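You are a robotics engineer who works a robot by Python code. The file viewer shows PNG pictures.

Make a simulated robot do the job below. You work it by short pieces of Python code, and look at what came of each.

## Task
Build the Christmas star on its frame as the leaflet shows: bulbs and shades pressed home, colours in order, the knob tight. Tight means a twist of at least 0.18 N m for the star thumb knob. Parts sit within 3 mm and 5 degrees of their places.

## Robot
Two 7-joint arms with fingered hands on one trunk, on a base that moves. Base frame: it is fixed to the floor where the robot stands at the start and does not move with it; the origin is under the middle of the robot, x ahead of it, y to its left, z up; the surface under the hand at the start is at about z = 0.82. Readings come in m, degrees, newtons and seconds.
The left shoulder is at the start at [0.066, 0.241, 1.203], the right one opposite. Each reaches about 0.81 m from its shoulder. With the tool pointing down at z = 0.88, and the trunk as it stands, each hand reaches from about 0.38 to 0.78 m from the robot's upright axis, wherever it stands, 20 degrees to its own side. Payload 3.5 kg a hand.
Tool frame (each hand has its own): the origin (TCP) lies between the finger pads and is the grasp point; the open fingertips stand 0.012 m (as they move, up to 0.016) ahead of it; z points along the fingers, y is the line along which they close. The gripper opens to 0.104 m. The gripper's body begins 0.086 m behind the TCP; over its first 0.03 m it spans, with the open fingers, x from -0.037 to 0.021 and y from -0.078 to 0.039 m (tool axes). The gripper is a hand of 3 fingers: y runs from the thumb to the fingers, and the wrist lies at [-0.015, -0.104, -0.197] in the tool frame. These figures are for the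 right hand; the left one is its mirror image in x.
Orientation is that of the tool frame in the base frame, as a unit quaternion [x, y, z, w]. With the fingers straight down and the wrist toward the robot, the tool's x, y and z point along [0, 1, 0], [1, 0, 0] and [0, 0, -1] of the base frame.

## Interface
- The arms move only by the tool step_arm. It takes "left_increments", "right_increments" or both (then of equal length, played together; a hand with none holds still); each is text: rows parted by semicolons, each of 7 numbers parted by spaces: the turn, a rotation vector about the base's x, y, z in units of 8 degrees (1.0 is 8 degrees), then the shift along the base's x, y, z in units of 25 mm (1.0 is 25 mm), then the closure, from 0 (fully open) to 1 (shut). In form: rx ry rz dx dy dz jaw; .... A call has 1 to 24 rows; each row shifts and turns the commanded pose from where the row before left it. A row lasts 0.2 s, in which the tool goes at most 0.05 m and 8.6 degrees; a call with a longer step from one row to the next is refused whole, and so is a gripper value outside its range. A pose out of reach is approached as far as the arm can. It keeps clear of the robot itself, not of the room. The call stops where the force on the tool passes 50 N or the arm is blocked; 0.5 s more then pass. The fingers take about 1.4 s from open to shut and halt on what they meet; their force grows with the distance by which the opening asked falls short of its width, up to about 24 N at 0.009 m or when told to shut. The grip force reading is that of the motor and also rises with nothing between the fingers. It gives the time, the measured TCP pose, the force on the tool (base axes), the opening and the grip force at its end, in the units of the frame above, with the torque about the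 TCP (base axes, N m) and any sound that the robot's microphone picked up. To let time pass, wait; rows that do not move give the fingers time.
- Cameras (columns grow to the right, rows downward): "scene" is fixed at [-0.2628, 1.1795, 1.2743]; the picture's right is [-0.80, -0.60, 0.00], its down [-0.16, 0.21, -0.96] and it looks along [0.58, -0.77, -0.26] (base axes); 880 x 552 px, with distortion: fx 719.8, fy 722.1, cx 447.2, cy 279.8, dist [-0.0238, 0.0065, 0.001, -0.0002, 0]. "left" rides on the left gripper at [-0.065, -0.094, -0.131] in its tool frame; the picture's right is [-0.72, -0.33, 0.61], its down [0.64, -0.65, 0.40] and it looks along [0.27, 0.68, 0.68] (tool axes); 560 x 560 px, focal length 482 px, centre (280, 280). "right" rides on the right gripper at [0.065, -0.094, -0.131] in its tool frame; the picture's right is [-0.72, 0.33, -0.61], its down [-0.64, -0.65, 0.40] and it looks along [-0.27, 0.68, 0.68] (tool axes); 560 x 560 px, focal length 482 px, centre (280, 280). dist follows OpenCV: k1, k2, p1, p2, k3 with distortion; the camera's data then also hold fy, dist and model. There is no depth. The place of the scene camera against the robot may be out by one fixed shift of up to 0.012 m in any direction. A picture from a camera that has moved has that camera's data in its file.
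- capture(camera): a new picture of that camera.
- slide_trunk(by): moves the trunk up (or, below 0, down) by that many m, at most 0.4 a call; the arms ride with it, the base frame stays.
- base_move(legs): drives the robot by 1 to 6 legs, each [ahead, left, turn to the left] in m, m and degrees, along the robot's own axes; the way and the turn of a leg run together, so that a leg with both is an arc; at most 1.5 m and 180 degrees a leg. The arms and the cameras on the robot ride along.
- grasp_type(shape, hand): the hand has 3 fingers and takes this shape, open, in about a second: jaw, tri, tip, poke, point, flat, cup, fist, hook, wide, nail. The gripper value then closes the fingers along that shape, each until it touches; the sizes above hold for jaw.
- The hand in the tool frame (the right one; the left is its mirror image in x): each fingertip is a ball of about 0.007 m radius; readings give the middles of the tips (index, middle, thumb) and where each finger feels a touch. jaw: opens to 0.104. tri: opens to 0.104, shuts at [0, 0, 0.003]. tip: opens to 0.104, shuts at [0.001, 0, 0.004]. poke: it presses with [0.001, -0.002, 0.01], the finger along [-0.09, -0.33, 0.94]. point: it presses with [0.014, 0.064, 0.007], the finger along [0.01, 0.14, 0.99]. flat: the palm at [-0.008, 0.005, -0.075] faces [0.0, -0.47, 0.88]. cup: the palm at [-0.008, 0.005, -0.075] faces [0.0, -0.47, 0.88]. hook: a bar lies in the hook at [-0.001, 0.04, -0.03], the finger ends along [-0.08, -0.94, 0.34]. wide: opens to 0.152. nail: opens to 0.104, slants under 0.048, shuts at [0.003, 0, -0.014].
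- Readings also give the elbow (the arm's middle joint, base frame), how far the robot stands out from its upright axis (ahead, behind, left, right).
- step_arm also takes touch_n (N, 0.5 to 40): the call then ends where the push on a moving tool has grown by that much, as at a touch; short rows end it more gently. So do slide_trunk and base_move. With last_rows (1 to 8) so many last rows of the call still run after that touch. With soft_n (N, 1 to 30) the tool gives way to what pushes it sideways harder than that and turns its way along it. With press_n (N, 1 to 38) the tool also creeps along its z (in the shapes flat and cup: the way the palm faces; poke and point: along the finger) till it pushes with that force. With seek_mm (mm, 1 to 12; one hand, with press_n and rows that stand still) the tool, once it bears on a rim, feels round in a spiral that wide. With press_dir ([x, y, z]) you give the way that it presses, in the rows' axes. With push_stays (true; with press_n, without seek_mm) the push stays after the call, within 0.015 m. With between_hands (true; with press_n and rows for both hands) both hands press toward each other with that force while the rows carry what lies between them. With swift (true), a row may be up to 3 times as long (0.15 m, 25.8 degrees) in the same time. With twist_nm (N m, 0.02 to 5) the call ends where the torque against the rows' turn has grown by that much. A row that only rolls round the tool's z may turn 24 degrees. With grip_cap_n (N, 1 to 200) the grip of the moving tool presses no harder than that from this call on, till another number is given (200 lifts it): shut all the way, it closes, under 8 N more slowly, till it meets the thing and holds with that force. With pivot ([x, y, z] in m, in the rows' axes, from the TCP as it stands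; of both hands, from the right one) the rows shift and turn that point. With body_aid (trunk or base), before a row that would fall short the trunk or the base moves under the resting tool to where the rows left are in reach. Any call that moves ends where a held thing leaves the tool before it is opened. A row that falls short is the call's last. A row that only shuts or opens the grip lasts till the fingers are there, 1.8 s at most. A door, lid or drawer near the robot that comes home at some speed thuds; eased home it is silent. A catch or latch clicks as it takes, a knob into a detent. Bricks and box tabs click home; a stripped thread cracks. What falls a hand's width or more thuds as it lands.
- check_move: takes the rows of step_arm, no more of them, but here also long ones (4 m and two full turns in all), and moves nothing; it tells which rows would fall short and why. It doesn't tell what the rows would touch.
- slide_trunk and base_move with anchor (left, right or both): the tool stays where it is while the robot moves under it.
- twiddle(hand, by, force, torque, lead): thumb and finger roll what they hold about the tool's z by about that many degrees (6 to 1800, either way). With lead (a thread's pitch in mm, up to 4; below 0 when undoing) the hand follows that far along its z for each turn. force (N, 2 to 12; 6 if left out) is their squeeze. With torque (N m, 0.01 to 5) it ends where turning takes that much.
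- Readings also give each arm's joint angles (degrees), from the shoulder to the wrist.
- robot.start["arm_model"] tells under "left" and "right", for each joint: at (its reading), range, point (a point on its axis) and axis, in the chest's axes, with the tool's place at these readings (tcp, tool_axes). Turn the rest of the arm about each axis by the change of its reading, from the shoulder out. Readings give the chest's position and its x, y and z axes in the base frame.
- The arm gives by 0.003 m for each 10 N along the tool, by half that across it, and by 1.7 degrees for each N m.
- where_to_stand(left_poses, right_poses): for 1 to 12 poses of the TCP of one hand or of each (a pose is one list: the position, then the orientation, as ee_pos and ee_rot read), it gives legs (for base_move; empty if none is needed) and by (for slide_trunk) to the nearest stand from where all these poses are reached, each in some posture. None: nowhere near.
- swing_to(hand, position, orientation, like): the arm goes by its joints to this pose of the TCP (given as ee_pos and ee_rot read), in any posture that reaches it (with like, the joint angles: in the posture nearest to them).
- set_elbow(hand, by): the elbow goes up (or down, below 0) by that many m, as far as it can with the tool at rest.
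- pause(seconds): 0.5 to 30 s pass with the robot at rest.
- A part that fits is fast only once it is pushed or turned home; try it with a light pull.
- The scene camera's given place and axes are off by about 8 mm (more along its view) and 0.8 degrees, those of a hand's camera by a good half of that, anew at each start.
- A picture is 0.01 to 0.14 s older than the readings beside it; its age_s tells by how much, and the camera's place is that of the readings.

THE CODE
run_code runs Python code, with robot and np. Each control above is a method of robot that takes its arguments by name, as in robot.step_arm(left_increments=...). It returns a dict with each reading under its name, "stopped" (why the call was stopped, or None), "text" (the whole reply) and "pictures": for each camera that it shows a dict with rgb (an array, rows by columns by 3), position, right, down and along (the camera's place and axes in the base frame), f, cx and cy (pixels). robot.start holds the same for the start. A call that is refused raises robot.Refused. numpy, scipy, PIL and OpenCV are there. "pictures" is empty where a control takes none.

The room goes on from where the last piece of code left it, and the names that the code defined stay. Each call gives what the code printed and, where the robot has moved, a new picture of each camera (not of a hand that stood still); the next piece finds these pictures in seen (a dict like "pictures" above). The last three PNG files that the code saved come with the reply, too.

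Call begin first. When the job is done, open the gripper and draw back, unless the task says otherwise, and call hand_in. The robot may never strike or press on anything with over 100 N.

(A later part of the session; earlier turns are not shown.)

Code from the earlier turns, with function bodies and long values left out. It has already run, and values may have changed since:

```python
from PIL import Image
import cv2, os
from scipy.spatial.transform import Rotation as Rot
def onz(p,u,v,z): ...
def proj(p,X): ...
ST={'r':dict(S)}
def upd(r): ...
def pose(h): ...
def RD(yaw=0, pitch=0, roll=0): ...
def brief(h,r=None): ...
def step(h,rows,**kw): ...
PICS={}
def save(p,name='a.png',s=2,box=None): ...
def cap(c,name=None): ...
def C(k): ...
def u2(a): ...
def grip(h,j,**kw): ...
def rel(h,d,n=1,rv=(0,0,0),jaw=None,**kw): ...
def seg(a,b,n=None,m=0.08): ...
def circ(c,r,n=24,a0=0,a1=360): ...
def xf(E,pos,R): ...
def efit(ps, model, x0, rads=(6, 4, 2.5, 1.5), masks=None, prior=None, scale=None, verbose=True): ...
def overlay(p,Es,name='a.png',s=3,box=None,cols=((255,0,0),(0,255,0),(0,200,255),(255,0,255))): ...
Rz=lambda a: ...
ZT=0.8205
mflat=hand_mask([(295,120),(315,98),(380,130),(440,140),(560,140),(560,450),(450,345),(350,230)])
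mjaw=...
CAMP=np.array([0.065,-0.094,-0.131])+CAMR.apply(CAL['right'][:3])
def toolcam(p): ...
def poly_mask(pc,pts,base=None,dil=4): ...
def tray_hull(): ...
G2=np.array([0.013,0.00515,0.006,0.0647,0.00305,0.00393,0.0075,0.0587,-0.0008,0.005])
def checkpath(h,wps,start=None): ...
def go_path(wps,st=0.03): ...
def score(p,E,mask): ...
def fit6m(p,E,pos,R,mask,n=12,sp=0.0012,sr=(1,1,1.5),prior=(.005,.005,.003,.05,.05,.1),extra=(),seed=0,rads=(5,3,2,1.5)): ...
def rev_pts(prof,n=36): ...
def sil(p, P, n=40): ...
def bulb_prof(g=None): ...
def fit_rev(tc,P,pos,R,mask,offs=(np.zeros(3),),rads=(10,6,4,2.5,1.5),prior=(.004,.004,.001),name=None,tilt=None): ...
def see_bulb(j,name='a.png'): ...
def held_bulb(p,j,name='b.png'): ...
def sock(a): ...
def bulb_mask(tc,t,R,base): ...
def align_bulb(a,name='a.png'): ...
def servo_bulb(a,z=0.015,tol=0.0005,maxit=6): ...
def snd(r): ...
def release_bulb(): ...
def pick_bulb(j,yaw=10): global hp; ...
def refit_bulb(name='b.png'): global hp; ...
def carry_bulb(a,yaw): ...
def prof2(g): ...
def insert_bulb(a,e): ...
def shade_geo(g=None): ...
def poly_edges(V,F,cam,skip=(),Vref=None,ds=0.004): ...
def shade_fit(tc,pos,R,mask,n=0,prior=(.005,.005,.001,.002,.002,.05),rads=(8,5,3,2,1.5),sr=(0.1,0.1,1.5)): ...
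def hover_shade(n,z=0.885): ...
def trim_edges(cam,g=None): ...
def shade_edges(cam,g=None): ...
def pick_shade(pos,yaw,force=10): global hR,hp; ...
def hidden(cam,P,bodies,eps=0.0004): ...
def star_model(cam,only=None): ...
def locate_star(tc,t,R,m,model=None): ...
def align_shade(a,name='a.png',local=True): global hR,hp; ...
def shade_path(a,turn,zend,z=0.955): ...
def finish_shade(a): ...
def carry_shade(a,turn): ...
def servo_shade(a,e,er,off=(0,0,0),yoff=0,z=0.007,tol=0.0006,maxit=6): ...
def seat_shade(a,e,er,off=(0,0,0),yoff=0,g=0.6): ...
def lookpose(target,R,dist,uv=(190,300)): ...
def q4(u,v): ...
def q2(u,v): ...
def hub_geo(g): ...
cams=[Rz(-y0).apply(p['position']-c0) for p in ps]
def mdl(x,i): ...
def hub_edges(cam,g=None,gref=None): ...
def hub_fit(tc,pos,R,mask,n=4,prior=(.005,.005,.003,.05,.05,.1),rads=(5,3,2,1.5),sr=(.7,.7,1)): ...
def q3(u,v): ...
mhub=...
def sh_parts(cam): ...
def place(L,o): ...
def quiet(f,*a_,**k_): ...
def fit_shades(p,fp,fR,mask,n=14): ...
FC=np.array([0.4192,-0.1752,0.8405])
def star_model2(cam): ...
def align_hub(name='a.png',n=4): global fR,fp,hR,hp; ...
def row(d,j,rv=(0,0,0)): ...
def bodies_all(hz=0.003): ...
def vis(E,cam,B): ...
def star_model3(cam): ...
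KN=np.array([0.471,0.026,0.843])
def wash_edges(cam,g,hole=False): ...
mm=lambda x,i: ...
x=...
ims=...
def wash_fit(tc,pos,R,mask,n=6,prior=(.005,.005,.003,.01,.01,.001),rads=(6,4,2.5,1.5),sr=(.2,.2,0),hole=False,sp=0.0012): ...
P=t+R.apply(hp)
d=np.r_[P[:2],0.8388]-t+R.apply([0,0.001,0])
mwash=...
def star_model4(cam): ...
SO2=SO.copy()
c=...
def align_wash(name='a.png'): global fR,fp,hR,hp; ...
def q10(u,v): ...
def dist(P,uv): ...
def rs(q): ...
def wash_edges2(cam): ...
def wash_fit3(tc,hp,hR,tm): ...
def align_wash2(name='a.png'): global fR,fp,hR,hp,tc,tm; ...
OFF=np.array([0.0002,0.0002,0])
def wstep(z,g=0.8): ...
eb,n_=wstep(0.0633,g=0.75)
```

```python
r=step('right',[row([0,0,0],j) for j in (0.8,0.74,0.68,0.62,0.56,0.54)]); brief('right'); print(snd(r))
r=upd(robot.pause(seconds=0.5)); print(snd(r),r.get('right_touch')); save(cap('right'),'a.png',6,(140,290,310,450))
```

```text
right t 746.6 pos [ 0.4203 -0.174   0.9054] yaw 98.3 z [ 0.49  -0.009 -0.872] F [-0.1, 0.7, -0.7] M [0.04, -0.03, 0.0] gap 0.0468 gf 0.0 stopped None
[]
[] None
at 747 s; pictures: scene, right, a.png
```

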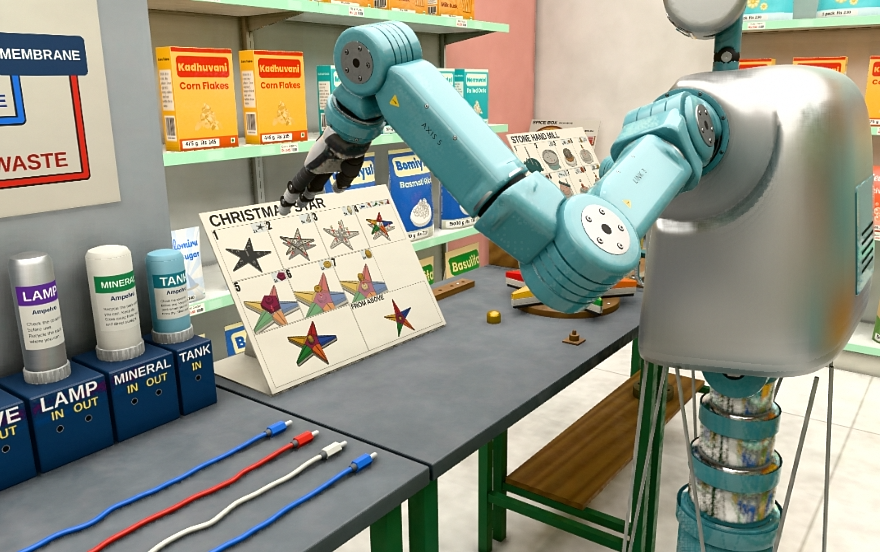

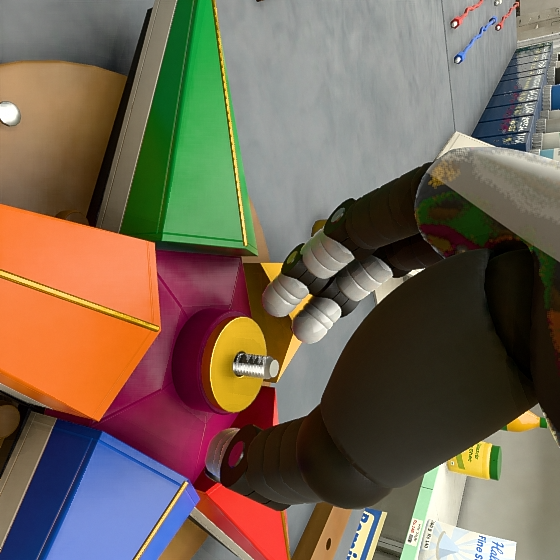

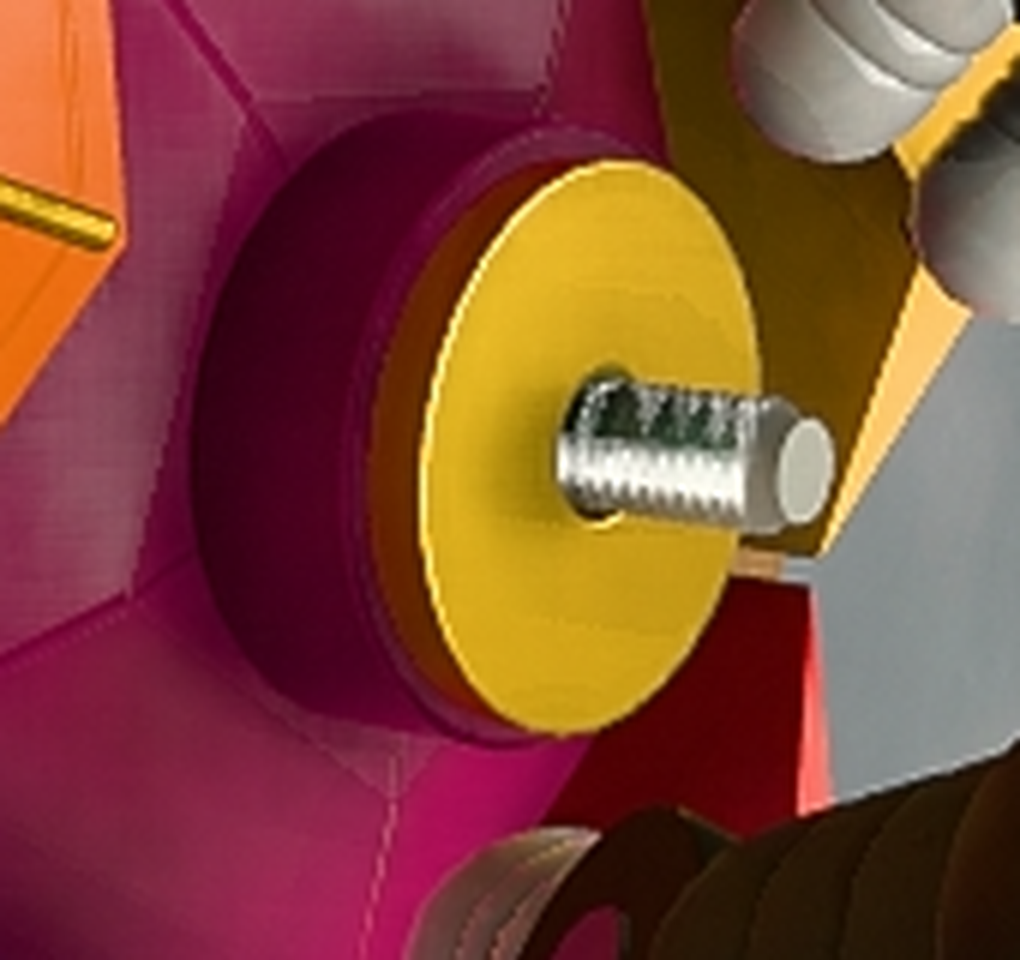

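```python
PICS['st']=cap('right','st')
r=rel('right',[-0.005,0,0.05],n=6); print(snd(r))
go_path([([0.43,-0.10,0.97],RD(100)),(KN+[0.02,-0.03,0.06],RD(100)),(KN+[0.025,-0.035,0.03],RD(100))]); upd(robot.pause(seconds=0.5)); p=cap('right','n0'); save(p,'a.png',6,(150,220,310,380))
go_path([(KN+[0,0,0.03],RD(100))]); upd(robot.pause(seconds=0.5)); p=cap('right','n1'); save(p,'b.png',6,(150,310,310,470))
```

```text
[]
right t 752.6 pos [ 0.4974 -0.0069  0.8732] yaw 99.6 z [ 0.  0. -1.] F [0.1, 0.5, 0.0] M [0.0, -0.02, -0.06] gap 0.0476 gf 0.1 stopped None
[88.3, 20.4, -101.5, 73.9, 118.9, -50.6, -61.0] [0.3527, -0.308, 1.1493]
right t 753.9 pos [0.4731 0.0247 0.8738] yaw 100.2 z [ 0.002 -0.002 -1.   ] F [0.4, 0.3, -0.3] M [-0.01, 0.0, -0.04] gap 0.0476 gf 0.1 stopped None
[89.0, 17.9, -103.0, 78.7, 115.2, -46.8, -53.6] [0.3537, -0.2968, 1.1532]
at 754 s; pictures: scene, right, a.png, b.png
```

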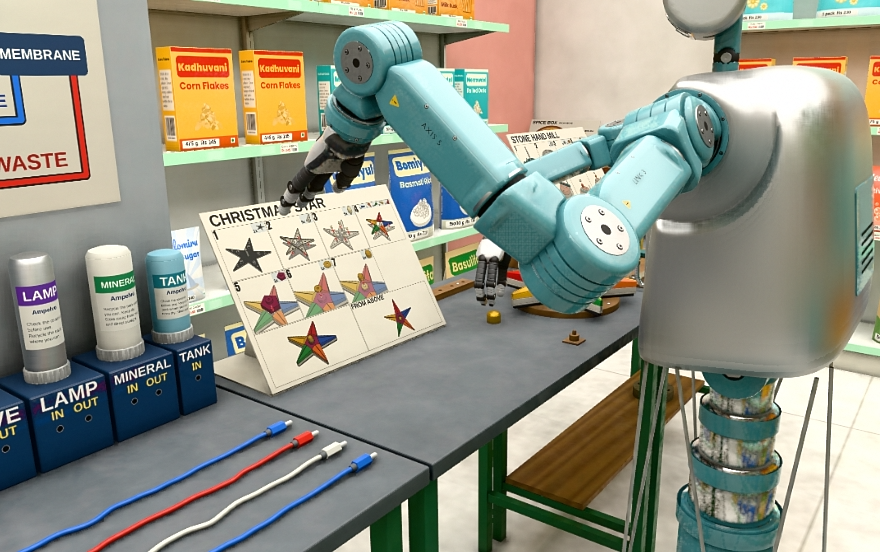

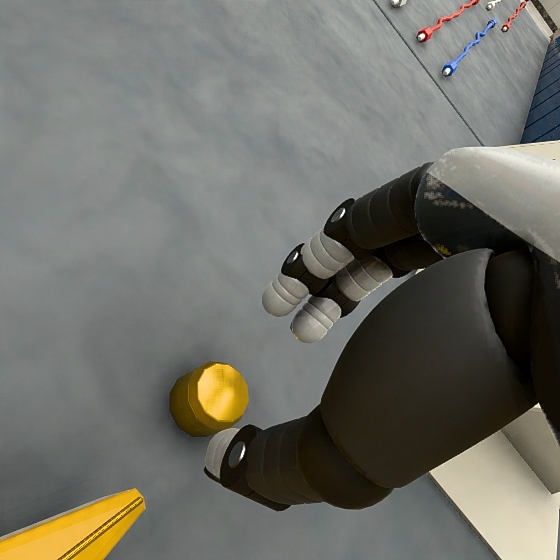

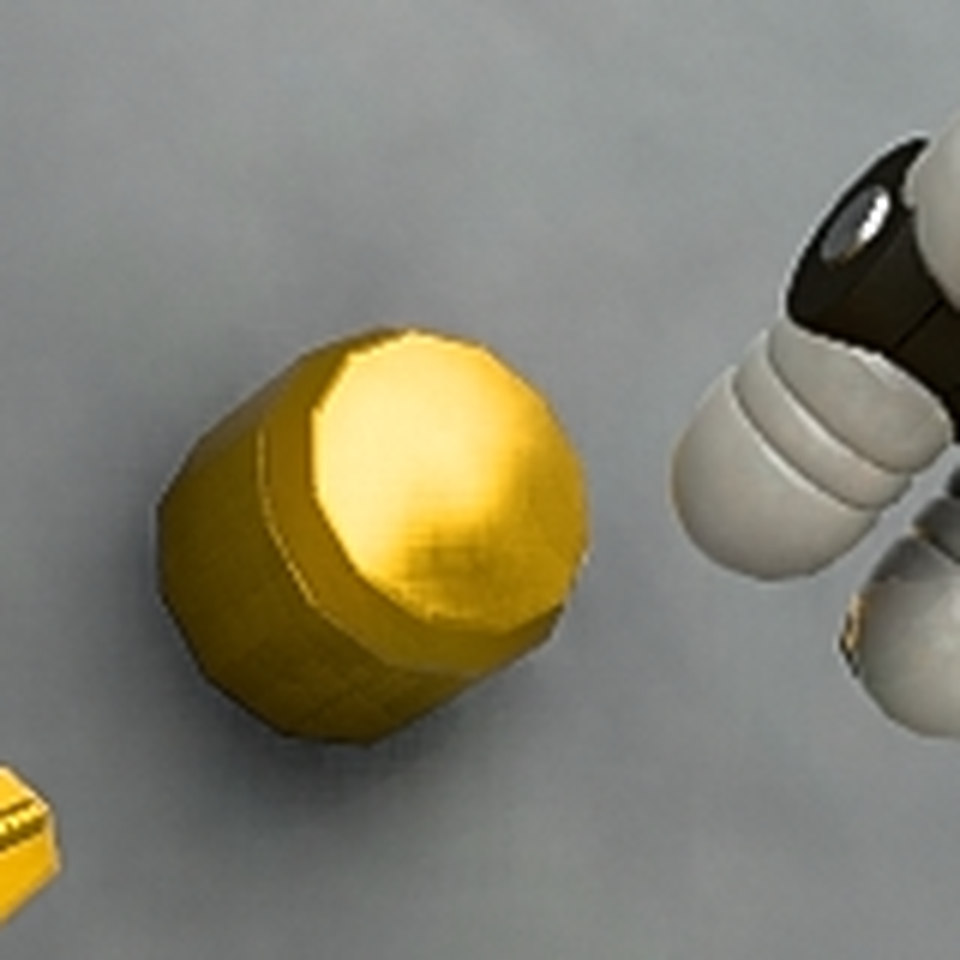

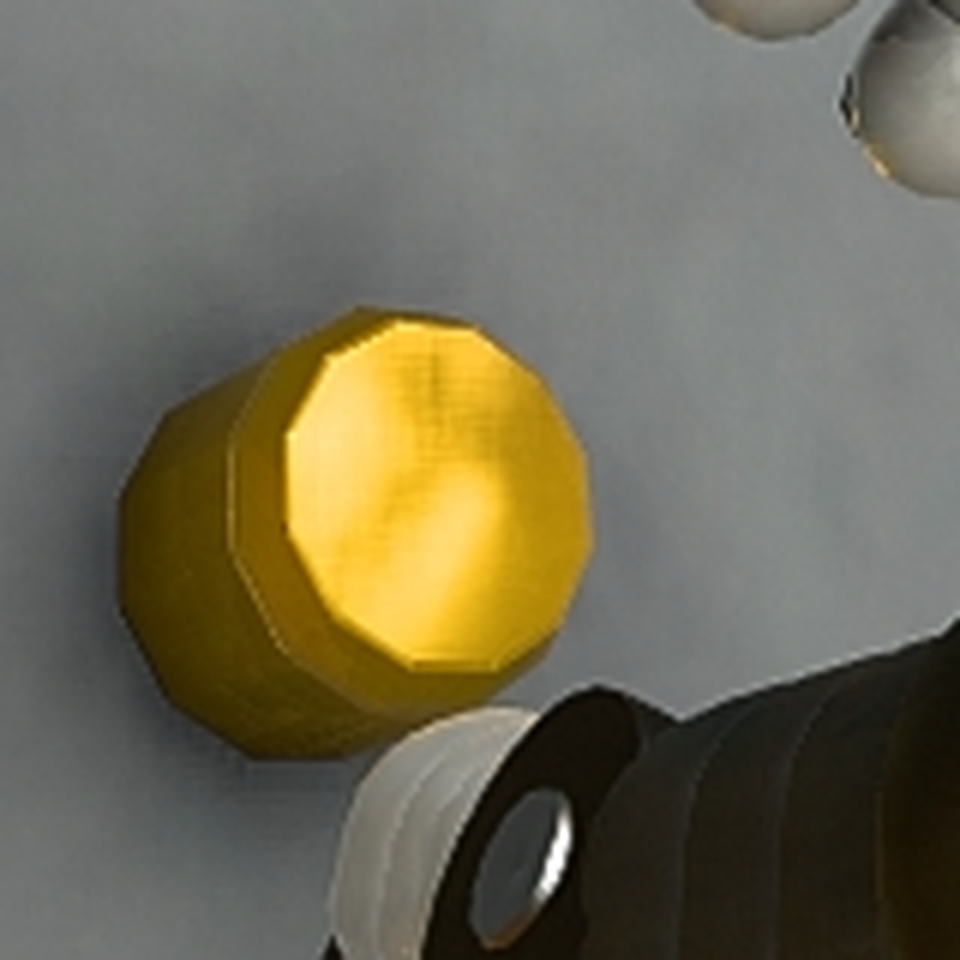

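```python
def knob_geo(g):
    R1,h1,R2,h2=g[:4]; z0=g[4] if len(g)>4 else 0
    V=np.array([r_*u2(15+30*k)+[0,0,z] for r_,z in((R1,z0),(R1,h1),(R2,h2)) for k in range(12)])
    F=[[k,(k+1)%12,12+(k+1)%12,12+k] for k in range(12)]+[[12+k,12+(k+1)%12,24+(k+1)%12,24+k] for k in range(12)]+[list(range(24,36)),list(range(12))]
    return V,F
KG=np.array([0.0142,0.018,0.012,0.023,0.0])
def knob_edges(cam,g=None):
    g=KG if g is None else g; V,F=knob_geo(g); Vr=knob_geo(KG)[0]; c=Vr.mean(0); E={}
    for f in F:
        P=Vr[f]; n=np.linalg.svd(P-P.mean(0))[2][2]; n*=np.sign(n@(P.mean(0)-c)); d=cam-P.mean(0); v=n@d/np.linalg.norm(d)
        for i in range(len(f)): E.setdefault(tuple(sorted((f[i],f[(i+1)%len(f)]))),[]).append(v)
    out=[]
    for k,v in E.items():
        if max(v)<0: continue
        if k[0]//12!=k[1]//12 and min(v)>0: continue
        out.append(seg(V[k[0]],V[k[1]],max(3,int(np.linalg.norm(Vr[k[0]]-Vr[k[1]])/0.002)),0.2))
    return np.vstack(out)
def q6(u,v,o): return np.array([o[0]+(u+.5)/6-.5,o[1]+(v+.5)/6-.5])
ps=[C(k) for k in ('n0','n1','q1')]
top=np.array([q6(*o,(150,310)) for o in [(288,436),(328,358),(396,322),(474,326),(542,378),(586,455),(594,545),(560,625),(494,669),(414,667),(335,612),(288,528)]])
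for z in (0.841,0.8435,0.846):
    P=np.array([onz(ps[1],*u,z) for u in top]); c=P.mean(0); d=P-c; print(z,c,np.linalg.norm(d,axis=1).mean(),np.mean((np.degrees(np.arctan2(d[:,1],d[:,0])))%30), np.std((np.degrees(np.arctan2(d[:,1],d[:,0])))%30))
K0=np.r_[c[:2]-[0,0],ZT]; P=np.array([onz(ps[1],*u,0.8435) for u in top]); K0=np.r_[P.mean(0)[:2],ZT]; d=P-P.mean(0); ky=np.degrees(np.angle(np.exp(12j*np.arctan2(d[:,1],d[:,0])).sum()))/12-15; print(ky)
cams=[Rz(-ky).apply(p['position']-K0) for p in ps]
mm=lambda x,i: xf(knob_edges(cams[i],np.r_[x[3:7],0]),K0+[x[0],x[1],0]+(x[7+3*(i-1):10+3*(i-1)] if i else 0),Rz(ky+x[2]*1000))
x=efit(ps,mm,np.r_[0,0,0,KG[:4],np.zeros(6)],rads=(5,3,2,1.5),masks=[mjaw,mjaw,mflat],prior=[.01]*7+[.0007]*6); print((x*1000).round(2))
ims=[overlay(ps[i],[mm(x,i)],None,6,tuple(np.r_[np.round(proj(ps[i],(K0+[0,0,.012])[None])[0])-50,np.round(proj(ps[i],(K0+[0,0,.012])[None])[0])+50].astype(int)),cols=[(255,0,0)]) for i in range(3)]
Image.fromarray(np.hstack(ims)).save('a.png')
```

```text
Traceback (most recent call last):
  File "code144", line 22, in <module>
    P=np.array([onz(ps[1],*u,z) for u in top]); c=P.mean(0); d=P-c; print(z,c,np.linalg.norm(d,axis=1).mean(),np.mean((np.degrees(np.arctan2(d[:,1],d[:,0])))%30), np.std((np.degrees(np.arctan2(d[:,1],d[:,0])))%30))
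                ~~~^^^^^^^^^^^^
  File "code2", line 15, in onz
    o,d=ray(p,u,v); return o+d*(z-o[2])/d[2]
        ~~~^^^^^^^
TypeError: 'numpy.ndarray' object is not callable
at 754 s; pictures: none, as the robot has not moved
```

```python
def ray(p,u,v):
    xy=np.array([(u-p['cx'])/p['f'],(v-p['cy'])/p.get('fy',p['f'])])
    if p.get('dist') is not None:
        xy=cv2.undistortPoints(xy.reshape(1,1,2),np.eye(3),np.array(p['dist'],float)).ravel()
    d=np.array(p['along'])+xy[0]*np.array(p['right'])+xy[1]*np.array(p['down']); return np.array(p['position'],float),d/np.linalg.norm(d)
o,d=ray(ps[1],100,400); print(proj(ps[1],(o+0.2*d)[None]))
for z in (0.841,0.8435,0.846):
    P=np.array([onz(ps[1],*u,z) for u in top]); c=P.mean(0); d=P-c; print(z,c,np.linalg.norm(d,axis=1).mean())
P=np.array([onz(ps[1],*u,0.8435) for u in top]); K0=np.r_[P.mean(0)[:2],ZT]; d=P-P.mean(0); ky=np.degrees(np.angle(np.exp(12j*np.arctan2(d[:,1],d[:,0])).sum()))/12-15; print(ky)
cams=[Rz(-ky).apply(p['position']-K0) for p in ps]
mm=lambda x,i: xf(knob_edges(cams[i],np.r_[x[3:7],0]),K0+[x[0],x[1],0]+(x[7+3*(i-1):10+3*(i-1)] if i else 0),Rz(ky+x[2]*1000))
x=efit(ps,mm,np.r_[0,0,0,KG[:4],np.zeros(6)],rads=(5,3,2,1.5),masks=[mjaw,mjaw,mflat],prior=[.01]*7+[.0007]*6); print((x*1000).round(2))
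ims=[overlay(ps[i],[mm(x,i)],None,6,tuple(np.r_[np.round(proj(ps[i],(K0+[0,0,.012])[None])[0])-50,np.round(proj(ps[i],(K0+[0,0,.012])[None])[0])+50].astype(int)),cols=[(255,0,0)]) for i in range(3)]
Image.fromarray(np.hstack(ims)).save('a.png')
```

```text
[[100.0041 399.9976]]
0.841 [0.4726 0.0258 0.841 ] 0.011863632297957368
0.8435 [0.4719 0.0242 0.8435] 0.011678574576633129
0.846 [0.4712 0.0226 0.846 ] 0.011493516855308904
-17.527304248384805
fit n 312 inl 283 med 0.23
[ 1.64  1.7  -0.61 13.94 15.56 11.91 19.98 -0.73  0.22 -0.25 -0.66  0.16 -0.68]
at 754 s; pictures: a.png
```

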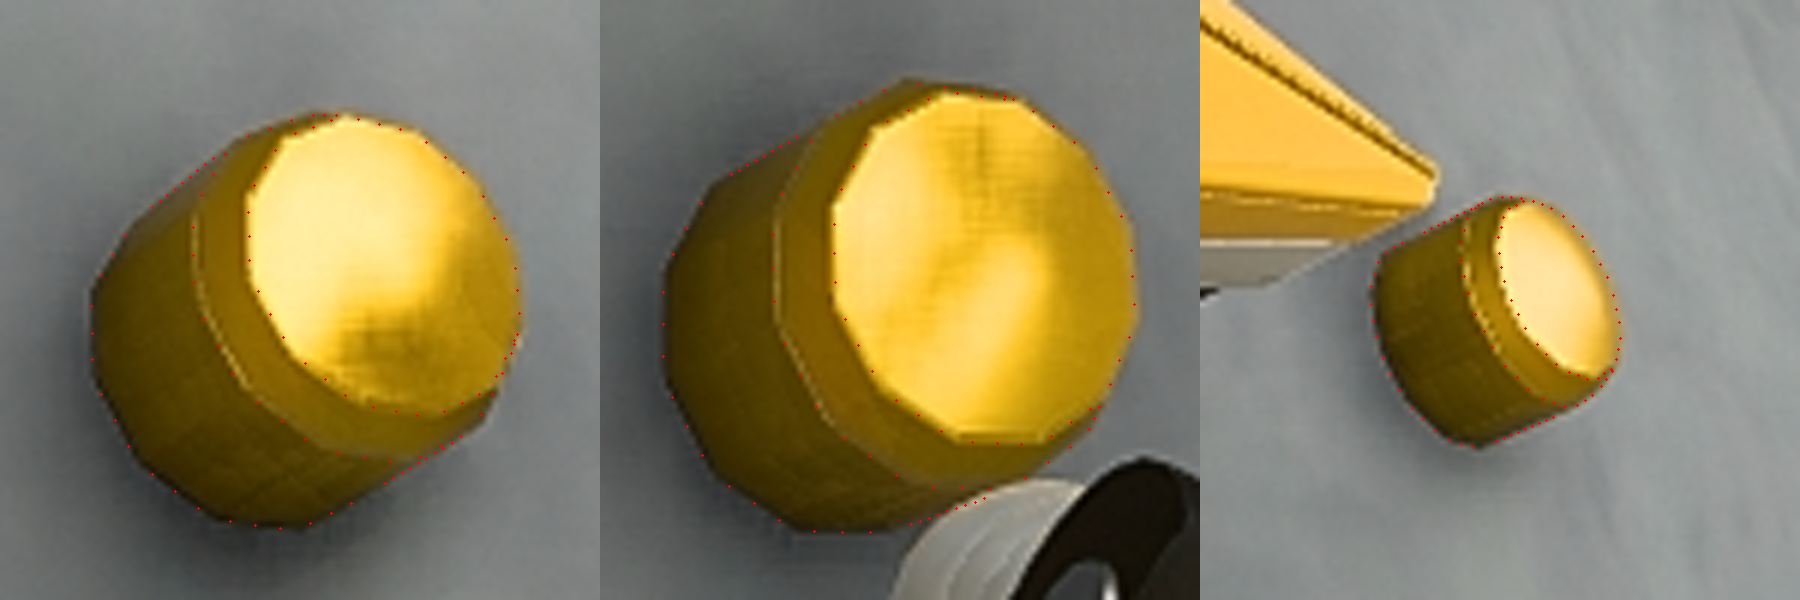

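```python
KG=np.r_[x[3:7],0]; KC=K0+[x[0]+x[7],x[1]+x[8],0]; KY=ky+x[2]*1000; print(KC,KY)
def knob_fit(tc,pos,R,mask,n=6,prior=(.005,.005,.003,.01,.01,.1),rads=(5,3,2,1.5),sr=(.2,.2,2),sp=0.001):
    E=knob_edges(R.inv().apply(CAMP-pos)); pos,R=fit6m(tc,E,pos,R,mask,n=n,prior=prior,rads=rads,sr=sr,sp=sp); return pos,R,E
t,R=pose('right'); Rg=RD(KY+120); d=KC+[0,0,0.0142]-t; rv=(Rg*R.inv()).as_rotvec(degrees=True)
rel('right',[d[0],d[1],-0.015],n=3,rv=rv)
r=rel('right',[0,0,d[2]+0.015],n=9,touch_n=2.0); brief('right')
upd(robot.pause(seconds=0.5)); p=cap('right'); t,R=pose('right'); tc=toolcam(p)
hp,hR,E=knob_fit(tc,R.inv().apply(KC-t),R.inv()*Rz(KY),mhub); print(hp,t+R.apply(hp),(R*hR).as_rotvec(degrees=True),ST['r']['right_fingertips'])
overlay(tc,[xf(E,hp,hR)],'a.png',6,(180,290,350,450));
```

```text
[0.4728 0.0261 0.8205] -18.138890220905346
right t 757.6 pos [0.4706 0.0265 0.8336] yaw 102.1 z [ 0.002 -0.002 -1.   ] F [0.4, 0.5, 0.5] M [-0.02, 0.0, 0.02] gap 0.0476 gf 0.1 stopped None
best score 49.1
[-0.0013 -0.0001  0.0139] [0.472  0.0265 0.8199] [  0.1199   0.06   -17.4867] [[0.0078, 0.0305, 0.0034], [-0.0095, 0.0321, 0.0043], [0.0, -0.0313, 0.0029]]
at 758 s; pictures: scene, right, a.png
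```

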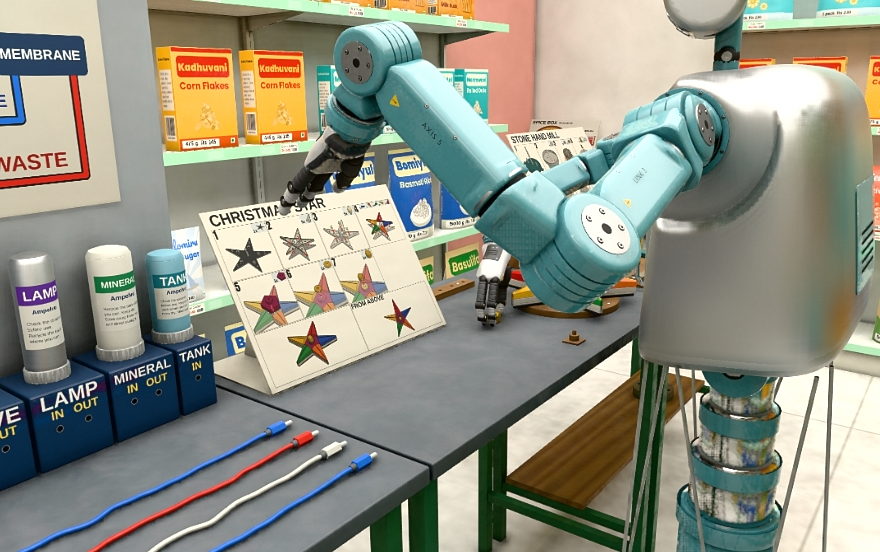

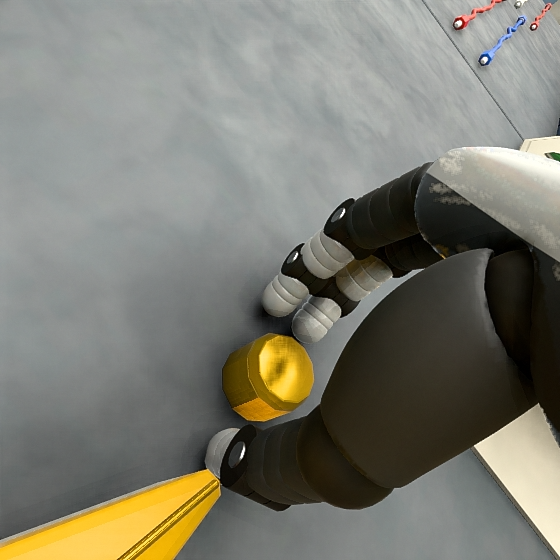

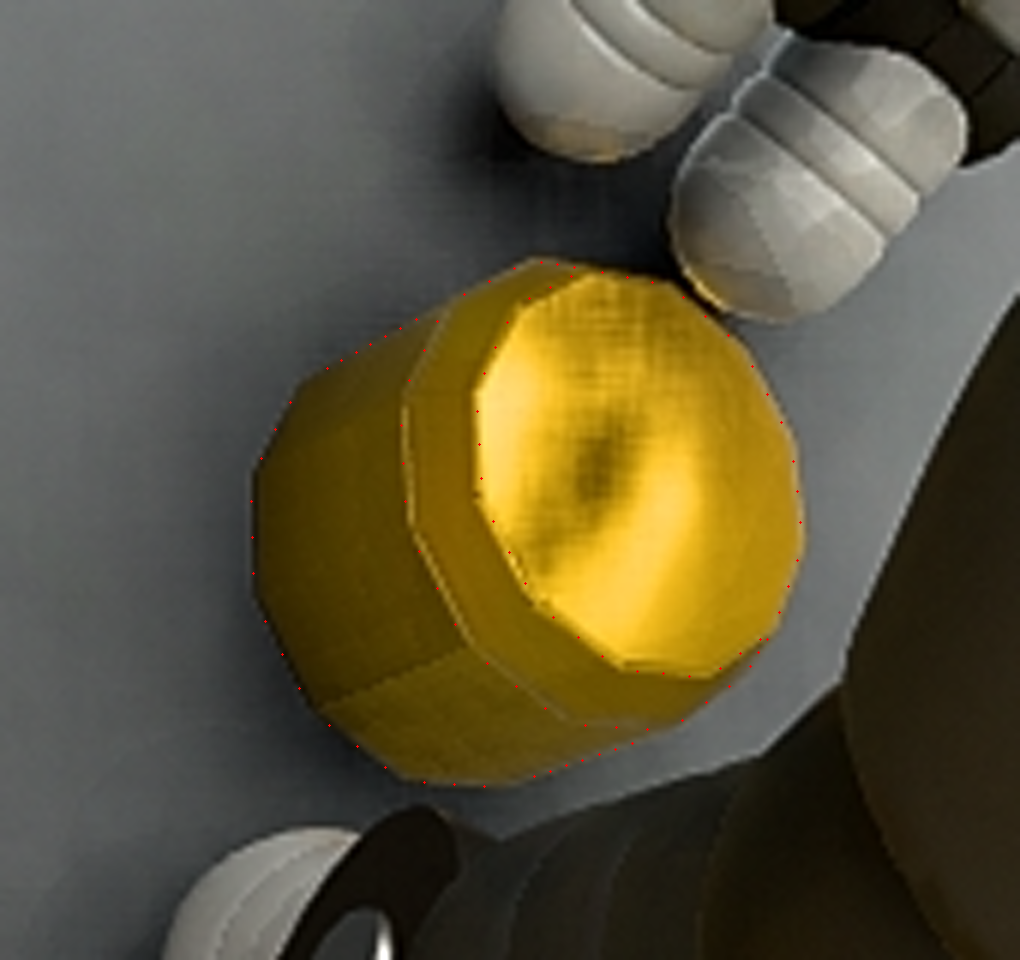

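```python
grip('right',1.0,grip_cap_n=8); r=rel('right',[0,0,0],n=4); brief('right'); print(r.get('right_touch'),r['right_fingertips'],r['right_mean force'])
r=rel('right',[0,0.002,0.04],n=8); upd(robot.pause(seconds=0.5)); r=ST['r']; brief('right'); print(r.get('right_touch'),r['right_fingertips'],r['right_mean force'])
p=cap('right','n2'); t,R=pose('right'); tc=toolcam(p)
hp,hR,E=knob_fit(tc,hp,hR,mwash,n=30,prior=(.005,.005,.003,.1,.1,.1),sr=(2,2,3),sp=0.0015); print(hp,(R*hR).as_rotvec(degrees=True))
overlay(tc,[xf(E,hp,hR)],'a.png',6,(180,290,350,450));
```

```text
right t 760.6 pos [0.4707 0.0263 0.8338] yaw 101.9 z [ 0.002 -0.002 -1.   ] F [-0.7, -0.2, -1.2] M [-0.01, -0.02, 0.01] gap 0.0189 gf 6.4 stopped None
[[0.0062, 0.0106, 0.004], [-0.0062, 0.0122, 0.0034], [0.0009, -0.0145, 0.0028]] [[0.0097, 0.0154, 0.0045], [-0.0084, 0.0177, 0.0036], [0.001, -0.0194, 0.0025]] [-0.17, 0.02, -0.02]
right t 763.1 pos [0.473  0.0277 0.8741] yaw 101.9 z [ 0.002 -0.002 -1.   ] F [-0.5, 0.1, -0.8] M [-0.01, 0.04, 0.01] gap 0.0189 gf 6.0 stopped None
[[0.0064, 0.0109, 0.004], [-0.0061, 0.0117, 0.0039], [0.0008, -0.014, 0.0029]] [[0.0097, 0.0154, 0.0045], [-0.0084, 0.0177, 0.0036], [0.001, -0.0194, 0.0025]] [0.47, 0.1, -0.45]
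best score 46.9
[-0.0013 -0.0003  0.0142] [  0.8084  -0.5315 -18.3882]
at 763 s; pictures: scene, right, a.png
```

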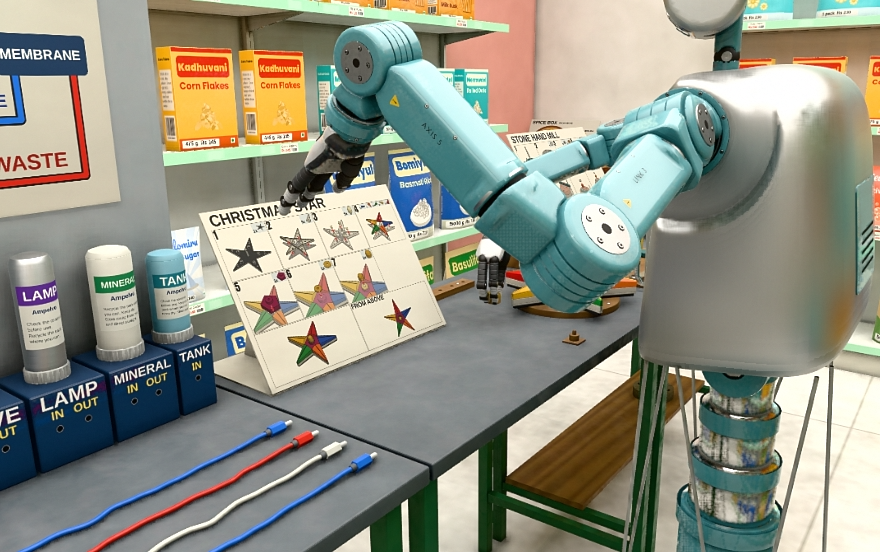

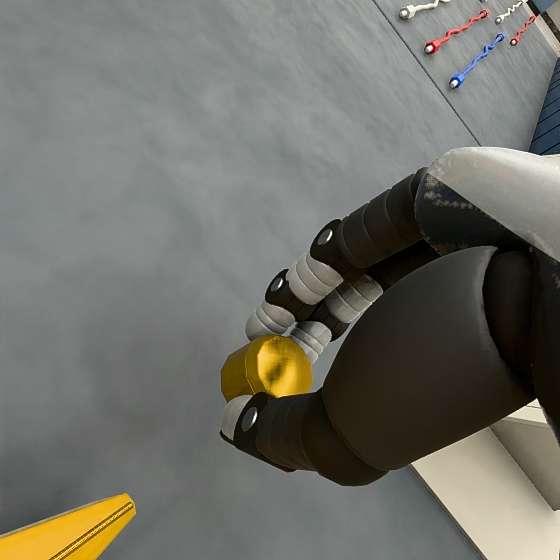

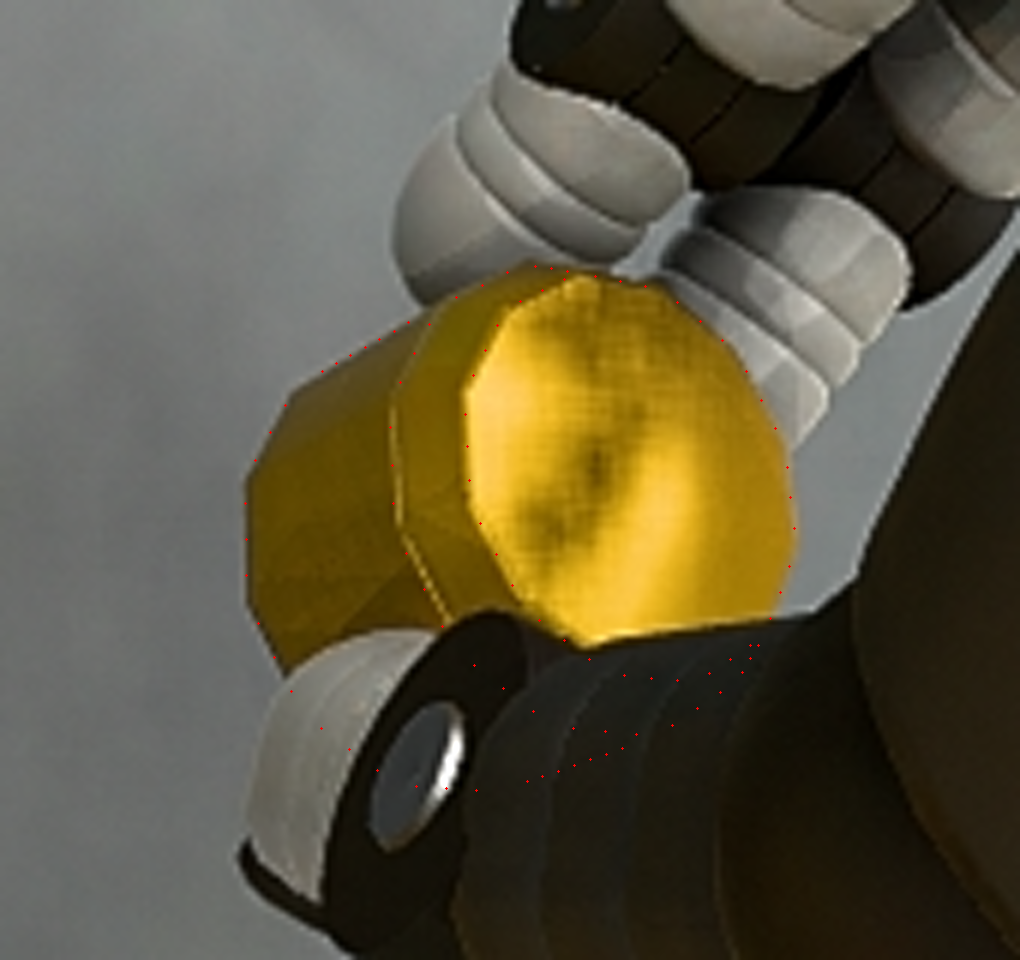

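```python
r=step('right',[row([0,0,0],1.0)]*4,grip_cap_n=12); brief('right'); print(r.get('right_touch'))
go_path([([0.47,0.02,0.955],RD(102)),([0.43,-0.12,0.955],RD(120))],st=0.02)
for y0_ in (150,170,190,210):
    S=FC+[0,0,0.075]
    print(y0_,checkpath('right',[(FC+[0,0,0.11],RD(y0_)),(S,RD(y0_)),(S,RD(y0_-60)),(S,RD(y0_-120)),(S,RD(y0_-170)),(S,RD(y0_-200))]))
print(robot.start['arm_model']['right'] if False else [j['range'] for j in robot.start['arm_model']['right']['joints']] if 'joints' in robot.start['arm_model']['right'] else robot.start['arm_model']['right'])
```

```text
right t 764.0 pos [0.4729 0.0277 0.874 ] yaw 101.9 z [ 0.002 -0.002 -1.   ] F [-0.4, -0.3, 0.5] M [0.02, -0.01, 0.02] gap 0.019 gf 9.4 stopped None
[[0.0061, 0.0108, 0.0044], [-0.0071, 0.0121, 0.0041], [0.0011, -0.0142, 0.0024]]
right t 767.5 pos [ 0.4258 -0.1214  0.9567] yaw 120.3 z [ 0.007 -0.002 -1.   ] F [-0.6, -0.2, -0.4] M [0.0, 0.01, 0.0] gap 0.0191 gf 8.9 stopped None
[95.9, 42.0, -97.3, 96.5, 123.5, -68.9, -75.0] [0.3058, -0.4092, 1.1933]
150 [4, 8, 12, 16, 20, 24] every row is in reach
170 [4, 8, 12, 16, 20, 24] every row is in reach
190 [4, 8, 12, 16, 20, 24] every row is in reach
210 [4, 8, 12, 16, 20, 24] every row is in reach
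{'at': [108.22, -2.8, -56.0, 78.85, 54.02, -115.17, 65.21], 'range': [[-66.0, 170.0], [-23.0, 147.0], [-147.0, 147.0], [2.0, 144.0], [-164.0, 164.0], [-115.0, 115.0], [-172.0, 172.0]], 'point': [[0.02, -0.1735, 0.0], [0.02, -0.2405, 0.0], [0.1058, -0.2361, 0.0283], [0.3, -0.202, 0.1091], [0.3256, -0.132, 0.1657], [0.3208, 0.0236, 0.2734], [0.3592, 0.0236, 0.2341]], 'axis': [[0.0, -1.0, 0.0], [0.3127, 0.0, -0.9499], [0.9487, 0.0488, 0.3123], [-0.2333, -0.5585, 0.796], [-0.0258, 0.8219, 0.5691], [0.6495, -0.419, 0.6345], [0.6987, -0.0002, -0.7154]], 'slides': [False, False, False, False, False, False, False], 'tcp': [0.4495, 0.0386, 0.0911], 'tool_axes': [[-0.0001, 1.0, -0.0004], [0.9918, 0.0002, 0.1275], [0.1275, -0.0003, -0.9918]]}
at 767 s; pictures: scene, right
```

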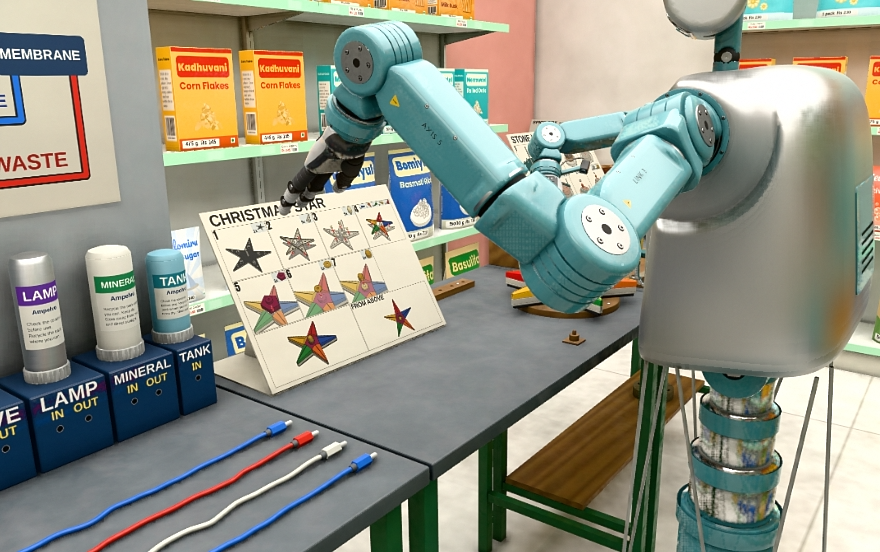

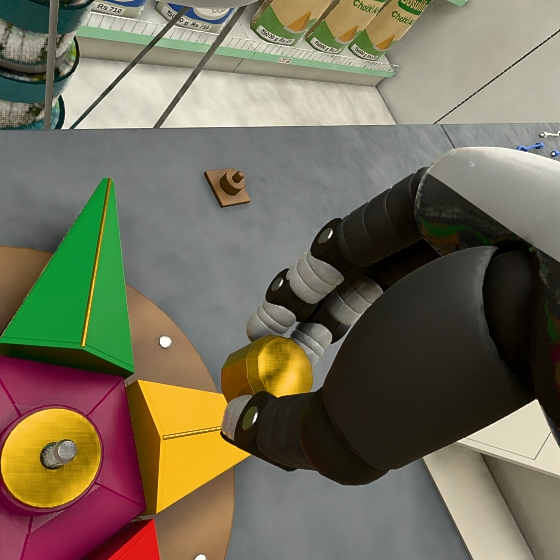

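```python
def star_model5(cam,wo=None):
    wo=WO if wo is None else wo
    E=np.vstack([place(sh_parts(cam),SO2),xf(hub_edges(cam-[0,0,.0033]),np.array([-0.0003,0,0.0033]),Rot.from_rotvec([-.8,-.3,2.4],degrees=True)),circ(wo,0.0169,72)])
    return vis(E,cam,bodies_all(0.0033)+[rev_pts([(0.0169,0.0465),(0.0169,0.0505)],24)+np.r_[wo[:2],0]])
WO=np.array([0,0,0.0505])
upd(robot.pause(seconds=0.5)); p=cap('right','n3'); tc=toolcam(p); t,R=pose('right')
fp,fR,E,cam=locate_star(tc,t,R,mhub,model=star_model5)
Es=circ([0,0,G2[3]],G2[4],20); q=quiet(efit,[tc],lambda q,i: xf(Es+[q[0],q[1],0,0,0,0],fp,fR),[0,0],rads=(3,2,1.5)); print('stud',q)
q2_=quiet(efit,[tc],lambda q,i: xf(circ(WO+[q[0],q[1],0],0.0169,72),fp,fR),[0,0],rads=(3,2,1.5)); print('washer',q2_)
overlay(tc,[xf(E,fp,fR)],'b.png',5,(0,360,200,560),cols=[(0,255,255)])
def align_knob(name='a.png',n=8):
    global hp,hR,fp,fR,tc
    r=upd(robot.pause(seconds=0.5)); p=cap('right'); tc=toolcam(p); t,R=pose('right')
    hp,hR,Eh=knob_fit(tc,hp,hR,mwash,n=n,prior=(.002,.002,.0006,.05,.05,.1),sr=(1,1,1),sp=0.0005,rads=(4,2.5,1.5))
    m=poly_mask(tc,[hR.apply(knob_geo(KG)[0])+hp],mhub|mwash,dil=3)
    fp,fR,E,cam=locate_star(tc,t,R,m,model=star_model5)
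    overlay(tc,[xf(Eh,hp,hR),xf(E,fp,fR)],name,4,(110,260,370,520),cols=[(255,0,0),(0,255,255)])
    e=fR.inv().apply(hp-fp); n_=(fR.inv()*hR).apply([0,0,1]); er=np.degrees([-n_[1],n_[0],0])
    print('frame',t+R.apply(fp),'hp',hp,'\n  off mm',(e*1000).round(2),'deg',er.round(2),'F',r['right_mean force'],'gf',r['right_grasp_force']); return e,er
go_path([(FC+[0,0,0.112],RD(170)),(FC+[0,0,0.092],RD(170))],st=0.015); e,er=align_knob()
```

```text
star score 261 stud [0.0002 0.0003]
washer [-0.0002 -0.0001]
right t 770.7 pos [ 0.419  -0.1731  0.9341] yaw 170.0 z [-0.004  0.002 -1.   ] F [0.9, 0.6, -0.2] M [-0.01, 0.0, 0.0] gap 0.0191 gf 9.2 stopped None
[94.1, 33.5, -98.5, 84.6, 120.6, -98.0, -119.3] [0.3332, -0.3737, 1.1815]
best score 46.5
star score 282 frame [ 0.4184 -0.1739  0.8411] hp [-0.0011 -0.0005  0.0141] 
  off mm [ 0.79  2.47 79.04] deg [-0.41  0.42  0.  ] F [0.0, 0.23, 0.15] gf 9.3
at 771 s; pictures: scene, right, b.png, a.png
```

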